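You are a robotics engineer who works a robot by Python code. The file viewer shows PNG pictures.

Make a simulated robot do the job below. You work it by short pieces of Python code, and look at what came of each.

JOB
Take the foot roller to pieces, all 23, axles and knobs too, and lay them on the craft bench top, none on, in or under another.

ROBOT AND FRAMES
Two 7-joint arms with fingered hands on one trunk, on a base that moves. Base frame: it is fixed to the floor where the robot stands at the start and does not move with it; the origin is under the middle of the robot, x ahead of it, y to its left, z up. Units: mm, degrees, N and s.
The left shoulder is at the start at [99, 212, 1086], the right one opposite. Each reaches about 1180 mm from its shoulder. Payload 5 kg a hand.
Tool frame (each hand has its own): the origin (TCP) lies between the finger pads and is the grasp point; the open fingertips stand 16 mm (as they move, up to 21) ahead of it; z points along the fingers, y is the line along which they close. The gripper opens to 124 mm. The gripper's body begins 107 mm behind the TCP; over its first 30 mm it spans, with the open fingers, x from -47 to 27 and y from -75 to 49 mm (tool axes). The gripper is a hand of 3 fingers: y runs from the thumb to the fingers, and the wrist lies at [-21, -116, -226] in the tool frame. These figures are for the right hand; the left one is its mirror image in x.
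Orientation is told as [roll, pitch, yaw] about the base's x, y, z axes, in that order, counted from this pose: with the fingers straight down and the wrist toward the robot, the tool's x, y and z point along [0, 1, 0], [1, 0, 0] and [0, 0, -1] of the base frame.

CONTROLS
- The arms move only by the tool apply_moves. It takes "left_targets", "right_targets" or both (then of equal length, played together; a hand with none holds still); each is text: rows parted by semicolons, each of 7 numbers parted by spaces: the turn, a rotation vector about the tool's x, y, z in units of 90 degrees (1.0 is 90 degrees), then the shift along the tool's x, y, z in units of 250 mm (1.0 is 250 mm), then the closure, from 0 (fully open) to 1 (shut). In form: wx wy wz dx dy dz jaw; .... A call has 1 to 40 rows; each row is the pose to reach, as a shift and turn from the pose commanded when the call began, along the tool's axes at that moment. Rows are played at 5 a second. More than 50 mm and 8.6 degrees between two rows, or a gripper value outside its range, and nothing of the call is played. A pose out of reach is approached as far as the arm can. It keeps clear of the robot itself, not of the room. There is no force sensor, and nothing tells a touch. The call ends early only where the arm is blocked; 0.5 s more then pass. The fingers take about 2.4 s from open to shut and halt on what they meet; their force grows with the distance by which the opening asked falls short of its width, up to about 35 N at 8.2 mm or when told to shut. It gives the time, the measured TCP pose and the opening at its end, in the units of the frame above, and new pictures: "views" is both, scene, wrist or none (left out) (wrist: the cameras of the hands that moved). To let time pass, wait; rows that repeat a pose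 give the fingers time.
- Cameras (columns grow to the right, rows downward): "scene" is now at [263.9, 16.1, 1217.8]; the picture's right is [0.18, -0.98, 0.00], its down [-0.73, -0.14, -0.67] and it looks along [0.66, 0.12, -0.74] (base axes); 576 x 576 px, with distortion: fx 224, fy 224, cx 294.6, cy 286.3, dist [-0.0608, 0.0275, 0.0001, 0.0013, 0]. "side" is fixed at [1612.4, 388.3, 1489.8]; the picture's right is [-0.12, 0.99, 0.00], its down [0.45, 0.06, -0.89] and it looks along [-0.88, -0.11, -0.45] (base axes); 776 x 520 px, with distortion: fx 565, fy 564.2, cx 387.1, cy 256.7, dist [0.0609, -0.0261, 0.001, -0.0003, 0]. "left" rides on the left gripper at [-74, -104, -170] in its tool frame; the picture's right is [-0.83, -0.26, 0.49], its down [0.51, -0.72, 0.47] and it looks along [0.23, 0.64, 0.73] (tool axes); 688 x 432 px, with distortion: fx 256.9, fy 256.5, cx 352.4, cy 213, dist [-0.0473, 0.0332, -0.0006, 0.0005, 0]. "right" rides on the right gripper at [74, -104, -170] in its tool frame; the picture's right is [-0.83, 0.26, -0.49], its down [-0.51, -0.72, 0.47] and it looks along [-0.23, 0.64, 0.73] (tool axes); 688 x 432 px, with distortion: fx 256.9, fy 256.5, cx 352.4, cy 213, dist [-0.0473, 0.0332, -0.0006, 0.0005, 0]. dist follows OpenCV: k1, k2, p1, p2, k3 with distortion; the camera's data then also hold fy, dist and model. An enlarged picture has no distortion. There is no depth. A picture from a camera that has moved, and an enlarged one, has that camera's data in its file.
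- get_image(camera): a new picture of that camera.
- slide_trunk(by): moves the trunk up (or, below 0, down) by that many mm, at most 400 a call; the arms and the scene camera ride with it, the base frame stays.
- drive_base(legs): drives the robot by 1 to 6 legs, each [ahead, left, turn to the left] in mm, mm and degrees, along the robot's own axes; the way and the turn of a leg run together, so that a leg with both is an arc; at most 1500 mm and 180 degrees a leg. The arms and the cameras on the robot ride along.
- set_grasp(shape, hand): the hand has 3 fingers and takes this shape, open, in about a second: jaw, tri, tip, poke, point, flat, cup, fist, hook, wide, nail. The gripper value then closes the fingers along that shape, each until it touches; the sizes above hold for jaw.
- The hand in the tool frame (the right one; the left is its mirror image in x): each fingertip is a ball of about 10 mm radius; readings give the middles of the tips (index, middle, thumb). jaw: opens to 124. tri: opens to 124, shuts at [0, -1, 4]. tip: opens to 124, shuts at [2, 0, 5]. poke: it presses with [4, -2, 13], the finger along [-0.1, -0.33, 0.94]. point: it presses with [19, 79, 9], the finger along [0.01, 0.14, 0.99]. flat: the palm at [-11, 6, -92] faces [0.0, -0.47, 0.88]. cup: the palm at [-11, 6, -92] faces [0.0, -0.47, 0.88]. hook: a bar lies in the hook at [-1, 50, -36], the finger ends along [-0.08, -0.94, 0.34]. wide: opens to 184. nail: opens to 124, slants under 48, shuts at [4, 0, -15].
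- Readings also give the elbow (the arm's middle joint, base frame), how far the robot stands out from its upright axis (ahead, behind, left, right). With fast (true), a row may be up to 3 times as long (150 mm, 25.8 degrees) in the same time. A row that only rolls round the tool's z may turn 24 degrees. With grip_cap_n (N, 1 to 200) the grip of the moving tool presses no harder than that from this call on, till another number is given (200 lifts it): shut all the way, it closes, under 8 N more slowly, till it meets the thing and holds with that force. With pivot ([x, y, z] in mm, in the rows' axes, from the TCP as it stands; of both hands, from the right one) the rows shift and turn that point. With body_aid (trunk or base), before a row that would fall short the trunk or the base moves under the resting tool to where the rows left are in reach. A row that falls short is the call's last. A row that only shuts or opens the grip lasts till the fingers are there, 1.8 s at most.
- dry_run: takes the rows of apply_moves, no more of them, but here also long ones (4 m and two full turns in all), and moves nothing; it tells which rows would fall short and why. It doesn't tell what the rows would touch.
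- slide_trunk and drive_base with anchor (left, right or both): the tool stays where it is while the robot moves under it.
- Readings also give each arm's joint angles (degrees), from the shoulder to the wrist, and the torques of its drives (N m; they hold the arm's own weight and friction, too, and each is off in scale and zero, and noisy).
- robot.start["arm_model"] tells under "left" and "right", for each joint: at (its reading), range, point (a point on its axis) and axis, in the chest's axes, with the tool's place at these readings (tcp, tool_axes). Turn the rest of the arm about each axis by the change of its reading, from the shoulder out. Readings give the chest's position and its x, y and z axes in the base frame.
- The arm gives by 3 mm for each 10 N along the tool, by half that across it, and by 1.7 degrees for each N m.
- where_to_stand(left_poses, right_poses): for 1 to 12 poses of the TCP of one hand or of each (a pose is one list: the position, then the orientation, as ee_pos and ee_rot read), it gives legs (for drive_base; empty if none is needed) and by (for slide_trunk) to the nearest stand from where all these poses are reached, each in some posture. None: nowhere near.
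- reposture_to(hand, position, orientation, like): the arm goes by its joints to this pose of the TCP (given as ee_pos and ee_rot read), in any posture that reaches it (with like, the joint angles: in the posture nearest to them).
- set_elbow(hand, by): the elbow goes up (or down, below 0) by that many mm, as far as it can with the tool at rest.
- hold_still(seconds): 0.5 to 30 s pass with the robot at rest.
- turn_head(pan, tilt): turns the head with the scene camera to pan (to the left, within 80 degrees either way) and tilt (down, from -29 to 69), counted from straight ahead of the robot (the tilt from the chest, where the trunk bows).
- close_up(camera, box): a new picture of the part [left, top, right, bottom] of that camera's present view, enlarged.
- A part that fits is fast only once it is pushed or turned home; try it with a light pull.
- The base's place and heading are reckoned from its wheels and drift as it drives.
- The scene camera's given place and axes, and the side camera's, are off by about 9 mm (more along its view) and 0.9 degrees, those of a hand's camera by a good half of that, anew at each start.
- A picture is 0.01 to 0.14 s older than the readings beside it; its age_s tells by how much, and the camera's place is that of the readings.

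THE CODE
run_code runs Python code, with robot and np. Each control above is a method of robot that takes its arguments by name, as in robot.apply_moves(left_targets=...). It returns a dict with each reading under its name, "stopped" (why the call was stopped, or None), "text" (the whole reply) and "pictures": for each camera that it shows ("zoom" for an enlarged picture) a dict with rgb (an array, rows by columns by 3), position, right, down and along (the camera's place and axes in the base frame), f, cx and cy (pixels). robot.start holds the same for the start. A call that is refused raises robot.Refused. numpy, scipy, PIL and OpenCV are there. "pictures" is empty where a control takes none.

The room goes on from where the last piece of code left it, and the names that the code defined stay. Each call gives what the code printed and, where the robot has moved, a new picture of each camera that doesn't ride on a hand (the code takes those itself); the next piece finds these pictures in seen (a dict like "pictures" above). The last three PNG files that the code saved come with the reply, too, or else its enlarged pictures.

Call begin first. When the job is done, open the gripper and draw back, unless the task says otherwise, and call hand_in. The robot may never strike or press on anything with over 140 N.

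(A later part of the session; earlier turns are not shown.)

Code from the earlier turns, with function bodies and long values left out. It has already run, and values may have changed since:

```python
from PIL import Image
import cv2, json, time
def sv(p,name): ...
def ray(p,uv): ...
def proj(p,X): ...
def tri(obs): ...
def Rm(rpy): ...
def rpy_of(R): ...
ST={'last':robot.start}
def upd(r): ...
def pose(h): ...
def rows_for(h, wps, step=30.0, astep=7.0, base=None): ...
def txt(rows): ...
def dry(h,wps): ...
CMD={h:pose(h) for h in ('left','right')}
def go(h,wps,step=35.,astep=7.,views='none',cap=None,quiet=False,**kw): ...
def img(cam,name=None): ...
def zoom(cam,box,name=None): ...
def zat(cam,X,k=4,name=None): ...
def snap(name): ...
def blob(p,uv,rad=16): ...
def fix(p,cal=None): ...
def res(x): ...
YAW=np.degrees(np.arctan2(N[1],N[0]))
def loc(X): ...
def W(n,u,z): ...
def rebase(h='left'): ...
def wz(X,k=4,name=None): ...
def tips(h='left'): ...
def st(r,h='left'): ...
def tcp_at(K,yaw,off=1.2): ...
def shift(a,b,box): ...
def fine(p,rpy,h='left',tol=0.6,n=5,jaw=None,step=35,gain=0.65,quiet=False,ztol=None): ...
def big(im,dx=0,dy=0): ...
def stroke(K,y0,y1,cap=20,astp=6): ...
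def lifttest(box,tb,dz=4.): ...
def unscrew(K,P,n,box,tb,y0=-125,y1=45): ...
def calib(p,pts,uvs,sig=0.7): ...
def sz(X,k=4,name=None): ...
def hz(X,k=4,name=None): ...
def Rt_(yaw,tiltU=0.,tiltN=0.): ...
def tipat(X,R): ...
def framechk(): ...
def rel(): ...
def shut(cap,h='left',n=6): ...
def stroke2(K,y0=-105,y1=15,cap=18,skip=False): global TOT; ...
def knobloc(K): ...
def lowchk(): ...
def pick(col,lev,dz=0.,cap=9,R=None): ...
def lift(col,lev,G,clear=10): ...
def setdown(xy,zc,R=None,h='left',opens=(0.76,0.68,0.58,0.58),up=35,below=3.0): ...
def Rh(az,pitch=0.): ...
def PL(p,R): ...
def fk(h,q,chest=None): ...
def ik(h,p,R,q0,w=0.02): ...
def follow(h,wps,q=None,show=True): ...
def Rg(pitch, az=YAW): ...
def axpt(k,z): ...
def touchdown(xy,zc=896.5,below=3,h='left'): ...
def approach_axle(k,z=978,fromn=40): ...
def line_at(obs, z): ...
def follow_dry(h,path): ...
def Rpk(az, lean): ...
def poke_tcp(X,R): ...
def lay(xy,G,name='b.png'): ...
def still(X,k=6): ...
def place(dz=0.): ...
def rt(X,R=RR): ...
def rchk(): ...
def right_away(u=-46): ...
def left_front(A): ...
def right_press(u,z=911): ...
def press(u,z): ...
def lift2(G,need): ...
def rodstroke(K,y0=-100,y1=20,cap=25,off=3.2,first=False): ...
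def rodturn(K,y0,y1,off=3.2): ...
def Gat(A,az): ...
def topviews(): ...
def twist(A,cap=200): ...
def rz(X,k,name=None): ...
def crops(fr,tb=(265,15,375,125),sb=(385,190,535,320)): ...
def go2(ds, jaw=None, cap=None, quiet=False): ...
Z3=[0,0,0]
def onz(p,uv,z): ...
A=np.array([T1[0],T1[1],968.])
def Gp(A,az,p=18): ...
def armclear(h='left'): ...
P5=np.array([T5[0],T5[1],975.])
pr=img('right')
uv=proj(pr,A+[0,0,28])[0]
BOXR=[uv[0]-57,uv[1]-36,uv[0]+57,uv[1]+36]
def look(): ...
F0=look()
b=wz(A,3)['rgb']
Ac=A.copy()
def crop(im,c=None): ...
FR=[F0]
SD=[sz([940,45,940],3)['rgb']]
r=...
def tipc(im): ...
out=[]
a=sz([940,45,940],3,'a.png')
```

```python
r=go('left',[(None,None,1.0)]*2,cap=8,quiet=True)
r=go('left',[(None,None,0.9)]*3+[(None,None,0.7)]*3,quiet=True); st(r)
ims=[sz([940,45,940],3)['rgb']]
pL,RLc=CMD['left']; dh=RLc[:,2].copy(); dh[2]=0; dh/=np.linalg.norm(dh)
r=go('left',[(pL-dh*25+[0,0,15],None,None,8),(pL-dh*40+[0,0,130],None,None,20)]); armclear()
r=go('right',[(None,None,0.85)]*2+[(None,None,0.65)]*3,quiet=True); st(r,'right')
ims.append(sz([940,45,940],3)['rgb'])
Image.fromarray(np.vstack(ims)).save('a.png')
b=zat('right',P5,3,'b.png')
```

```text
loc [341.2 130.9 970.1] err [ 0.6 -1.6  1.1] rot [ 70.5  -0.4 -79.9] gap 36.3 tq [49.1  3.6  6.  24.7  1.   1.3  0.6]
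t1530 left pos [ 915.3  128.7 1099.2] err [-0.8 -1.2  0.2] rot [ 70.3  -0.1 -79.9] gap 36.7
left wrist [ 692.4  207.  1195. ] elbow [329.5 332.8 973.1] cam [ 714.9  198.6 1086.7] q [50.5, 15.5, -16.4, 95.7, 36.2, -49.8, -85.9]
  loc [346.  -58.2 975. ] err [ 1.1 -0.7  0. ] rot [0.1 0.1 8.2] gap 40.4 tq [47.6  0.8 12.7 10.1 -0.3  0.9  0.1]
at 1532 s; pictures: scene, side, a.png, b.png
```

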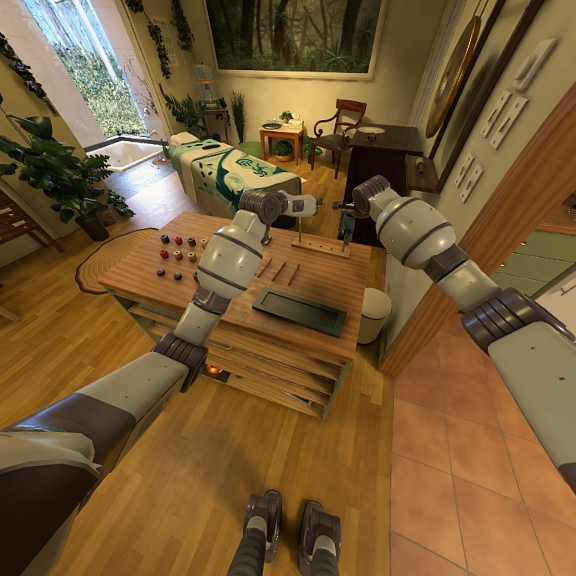

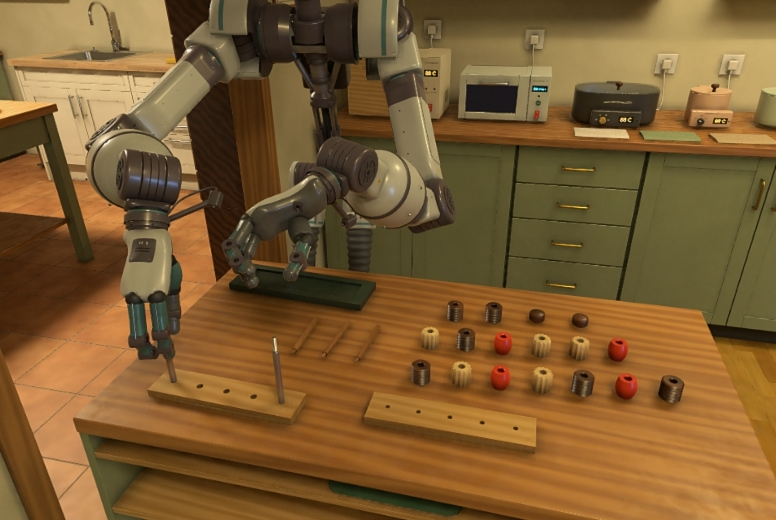

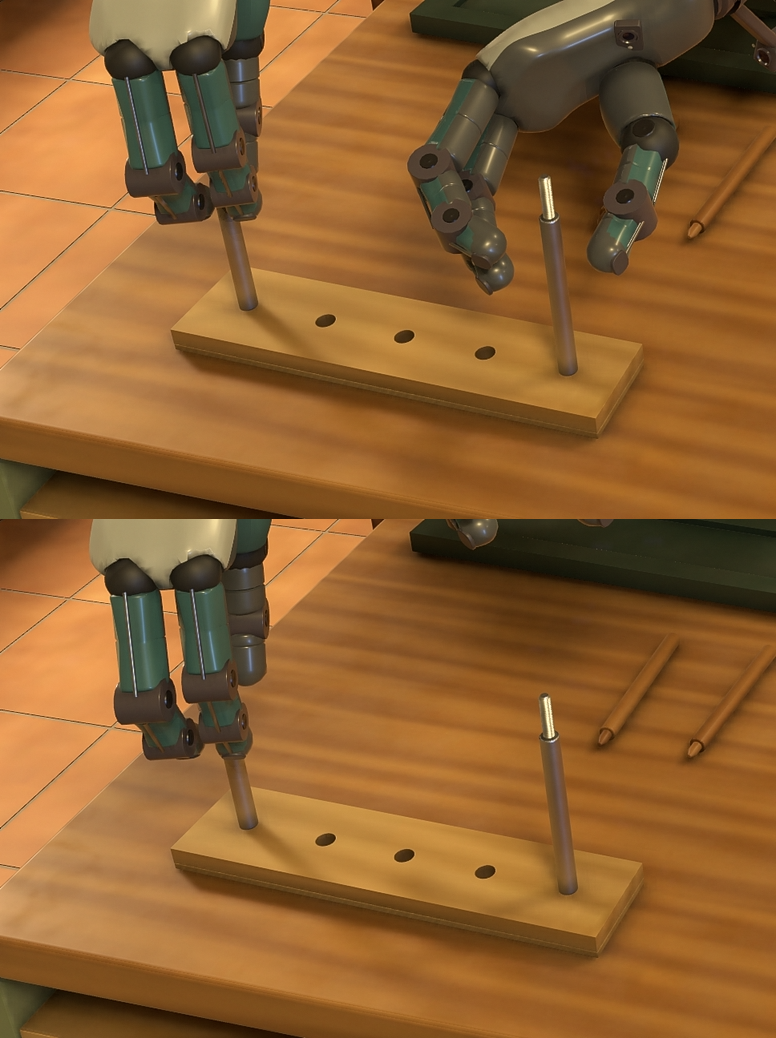

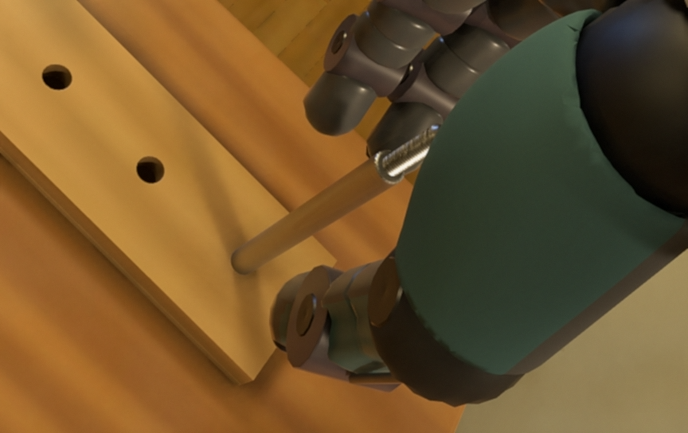

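```python
r=go('right',[(P5+[0,0,70],None,None,12),(P5+[-20,0,160],None,None,25),([640,-150,1170],Rm([0,0,25]),None,30)],astep=6); armclear('right')
r=go('left',[([820,200,1180],Rg(45,YAW),None,25),([640,300,1190],Rg(55,YAW),None,30)],astep=6); armclear()
a=zoom('side',[405,290,555,390])['rgb']; b=zoom('side',[550,300,700,400])['rgb']
c=zoom('side',[355,360,545,487])['rgb']; d=zoom('side',[270,295,400,382])['rgb']
Image.fromarray(np.vstack([np.hstack([a,b]),np.hstack([d,c])])).save('a.png')
```

```text
t1537 right pos [ 639.6 -151.2 1168.4] err [-0.4 -1.2 -1.6] rot [ 0.  -0.4 24.8] gap 40.6
right wrist [ 541.7 -219.6 1393.6] elbow [ 336.  -551.  1182.7] cam [ 513.1 -128.1 1337.7] q [74.5, 48.2, -43.5, 122.1, 60.7, -88.3, 33.3]
t1540 left pos [ 639.5  299.  1187.4] err [-0.5 -1.  -2.6] rot [  35.5    0.1 -101.7] gap 36.7
left wrist [ 551.2  435.4 1383.8] elbow [ 266.7  526.  1057.5] cam [ 504.9  432.9 1283. ] q [49.5, 41.4, 0.5, 113.7, 87.3, -96.9, -74.8]
at 1540 s; pictures: scene, side, a.png
```

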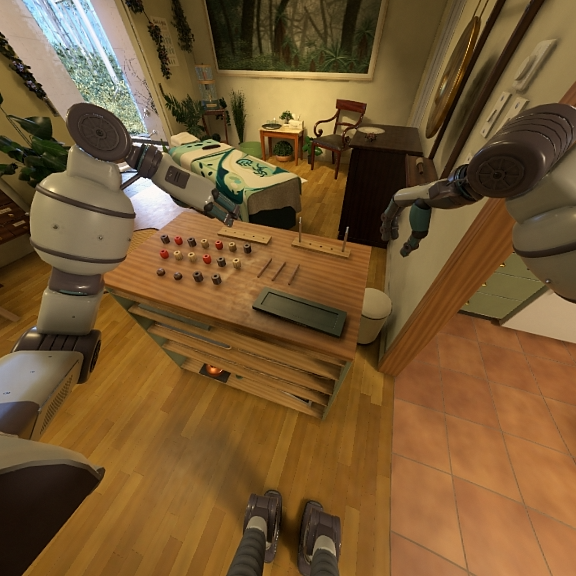

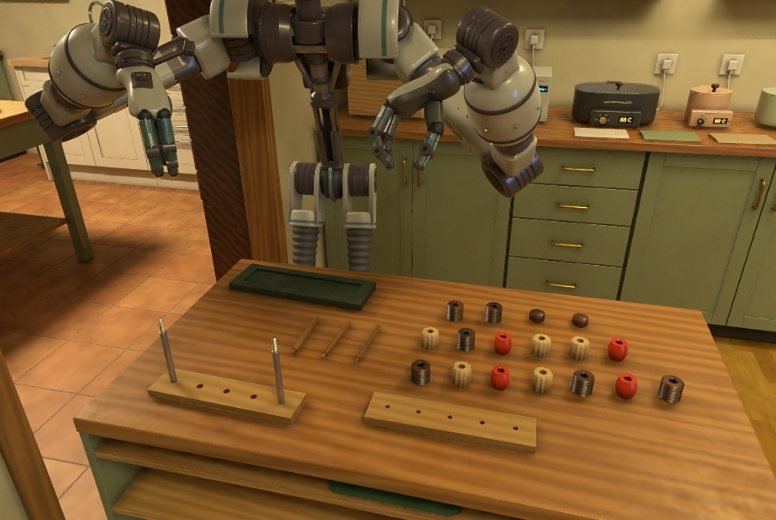

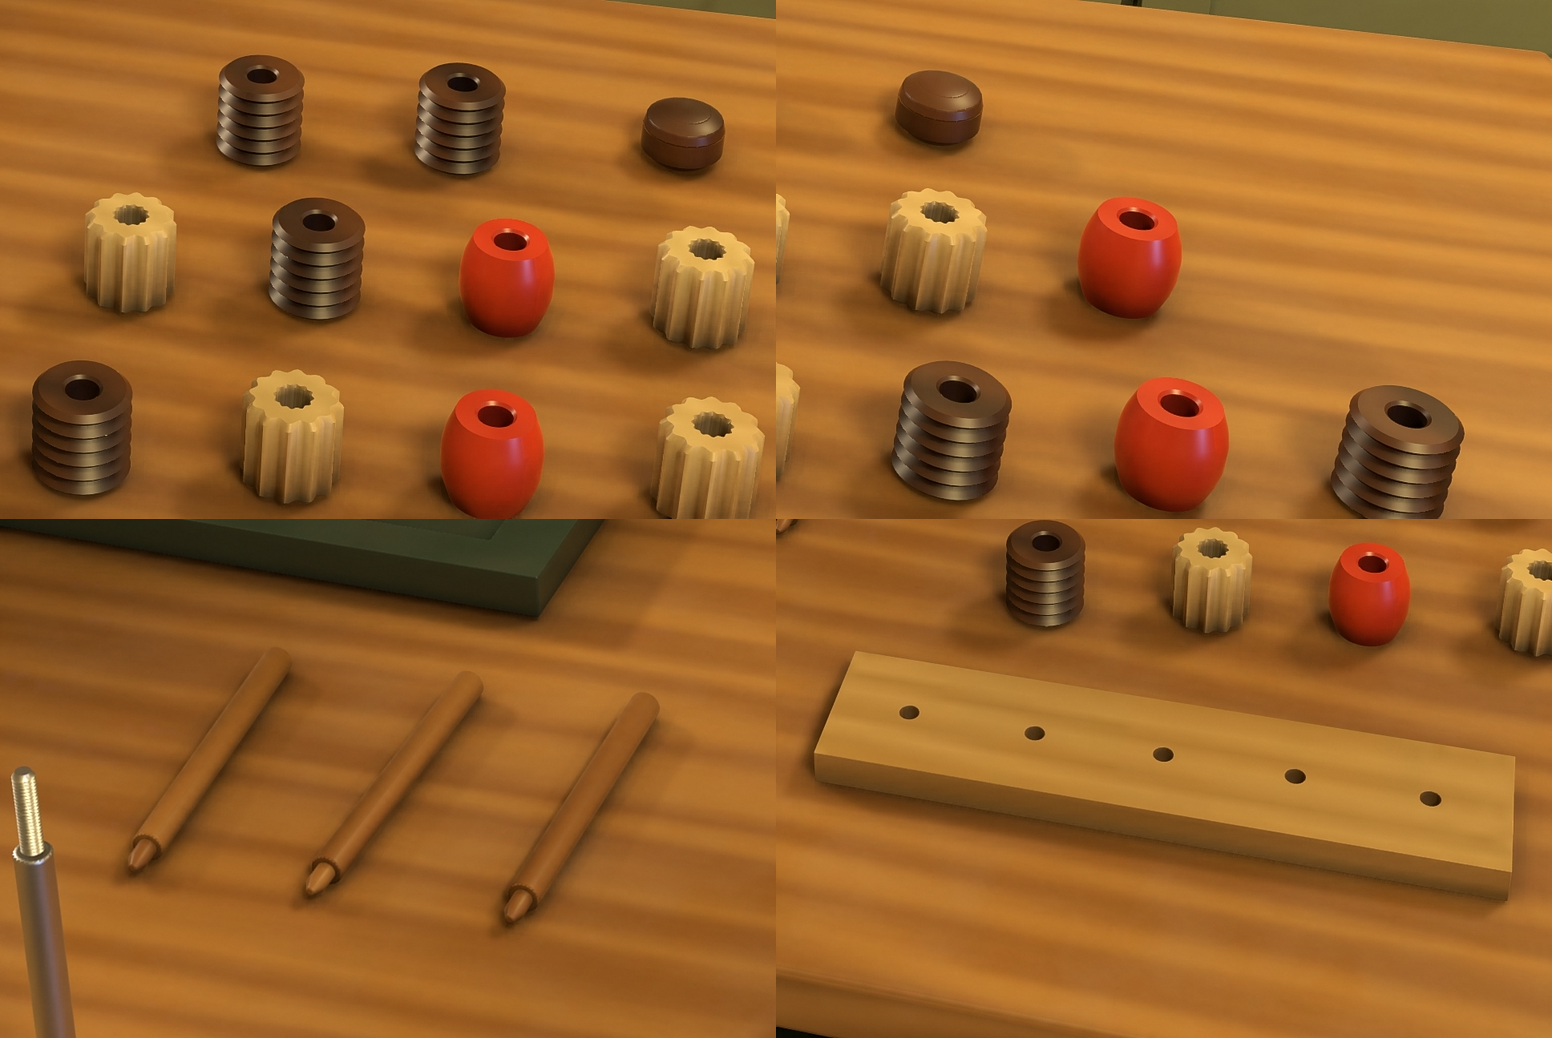

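```python
r=go2([(Z3,6)],jaw=0.0,cap=200)
a=zoom('side',[130,230,710,520])['rgb'].astype(float)
upd(robot.hold_still(seconds=10))
b=zoom('side',[130,230,710,520])['rgb']
ga=cv2.GaussianBlur(a,(0,0),1.2); gb=cv2.GaussianBlur(b.astype(float),(0,0),1.2); gb*=ga.mean()/gb.mean()
d=np.abs(ga-gb).max(2); print('max diff',d.max(),'px>15',(d>15).sum())
Image.fromarray(b).save('a.png')
c=hz([800,330,885],2.0,'b.png')
print(ST['last']['left_finger_gap'],ST['last']['right_finger_gap'])
```

```text
loc [  -0.8  226.5 1186.4] err [ 0.7 -0.9 -3.6] rot [  35.3    0.  -101.8] gap 120.8 tq [37.  14.   7.7 11.3  1.3  0.9  0.6]
  loc [  90.8 -214.5 1168.5] err [ 0.1 -1.4 -1.5] rot [ 0.  -0.4 24.8] gap 117.0 tq [32.8  8.  13.8  3.7 -0.3  0.9  0.1]
max diff 6.066910346494524 px>15 0
120.8 117.0
at 1556 s; pictures: scene, side, a.png, b.png
```

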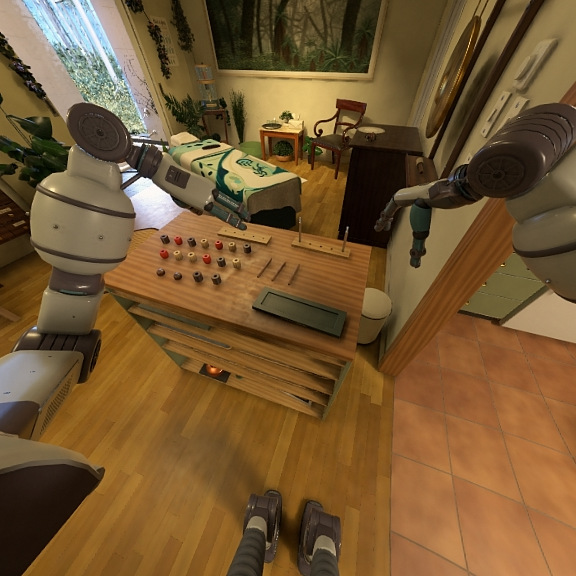

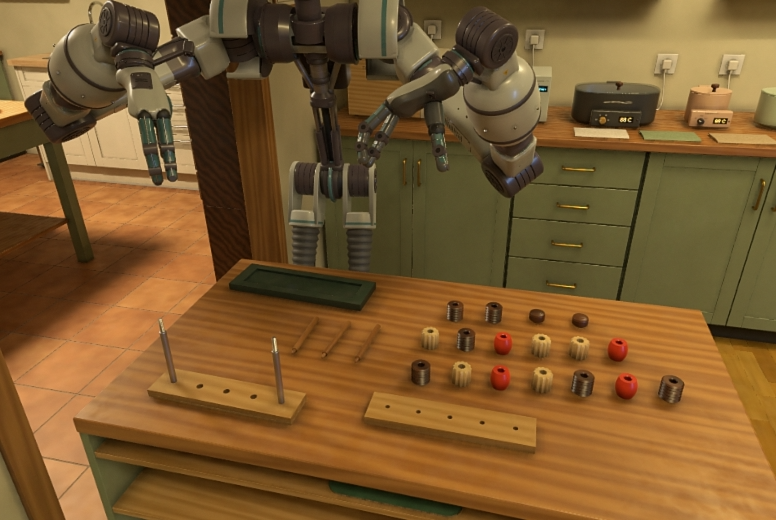

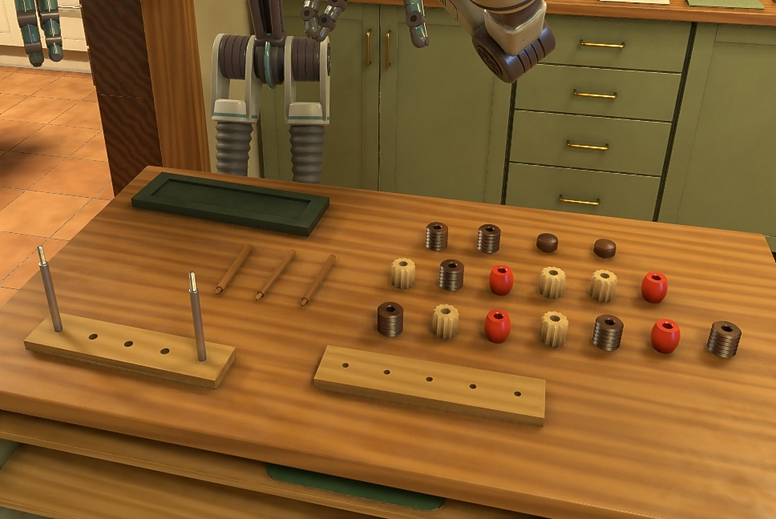

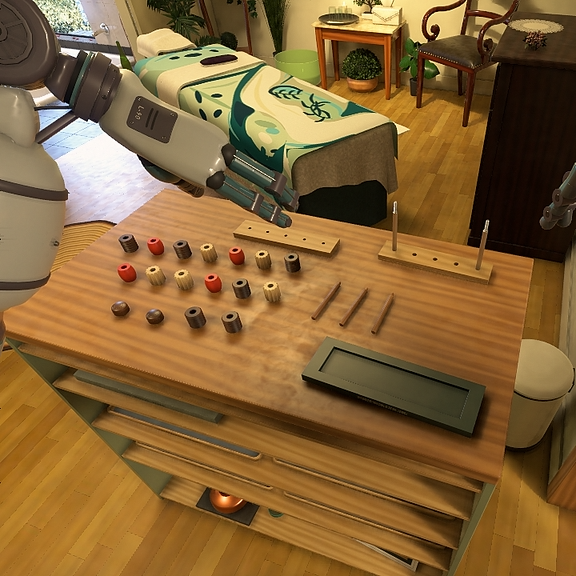

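Request:
hand_in()

```text
Handed in.
```

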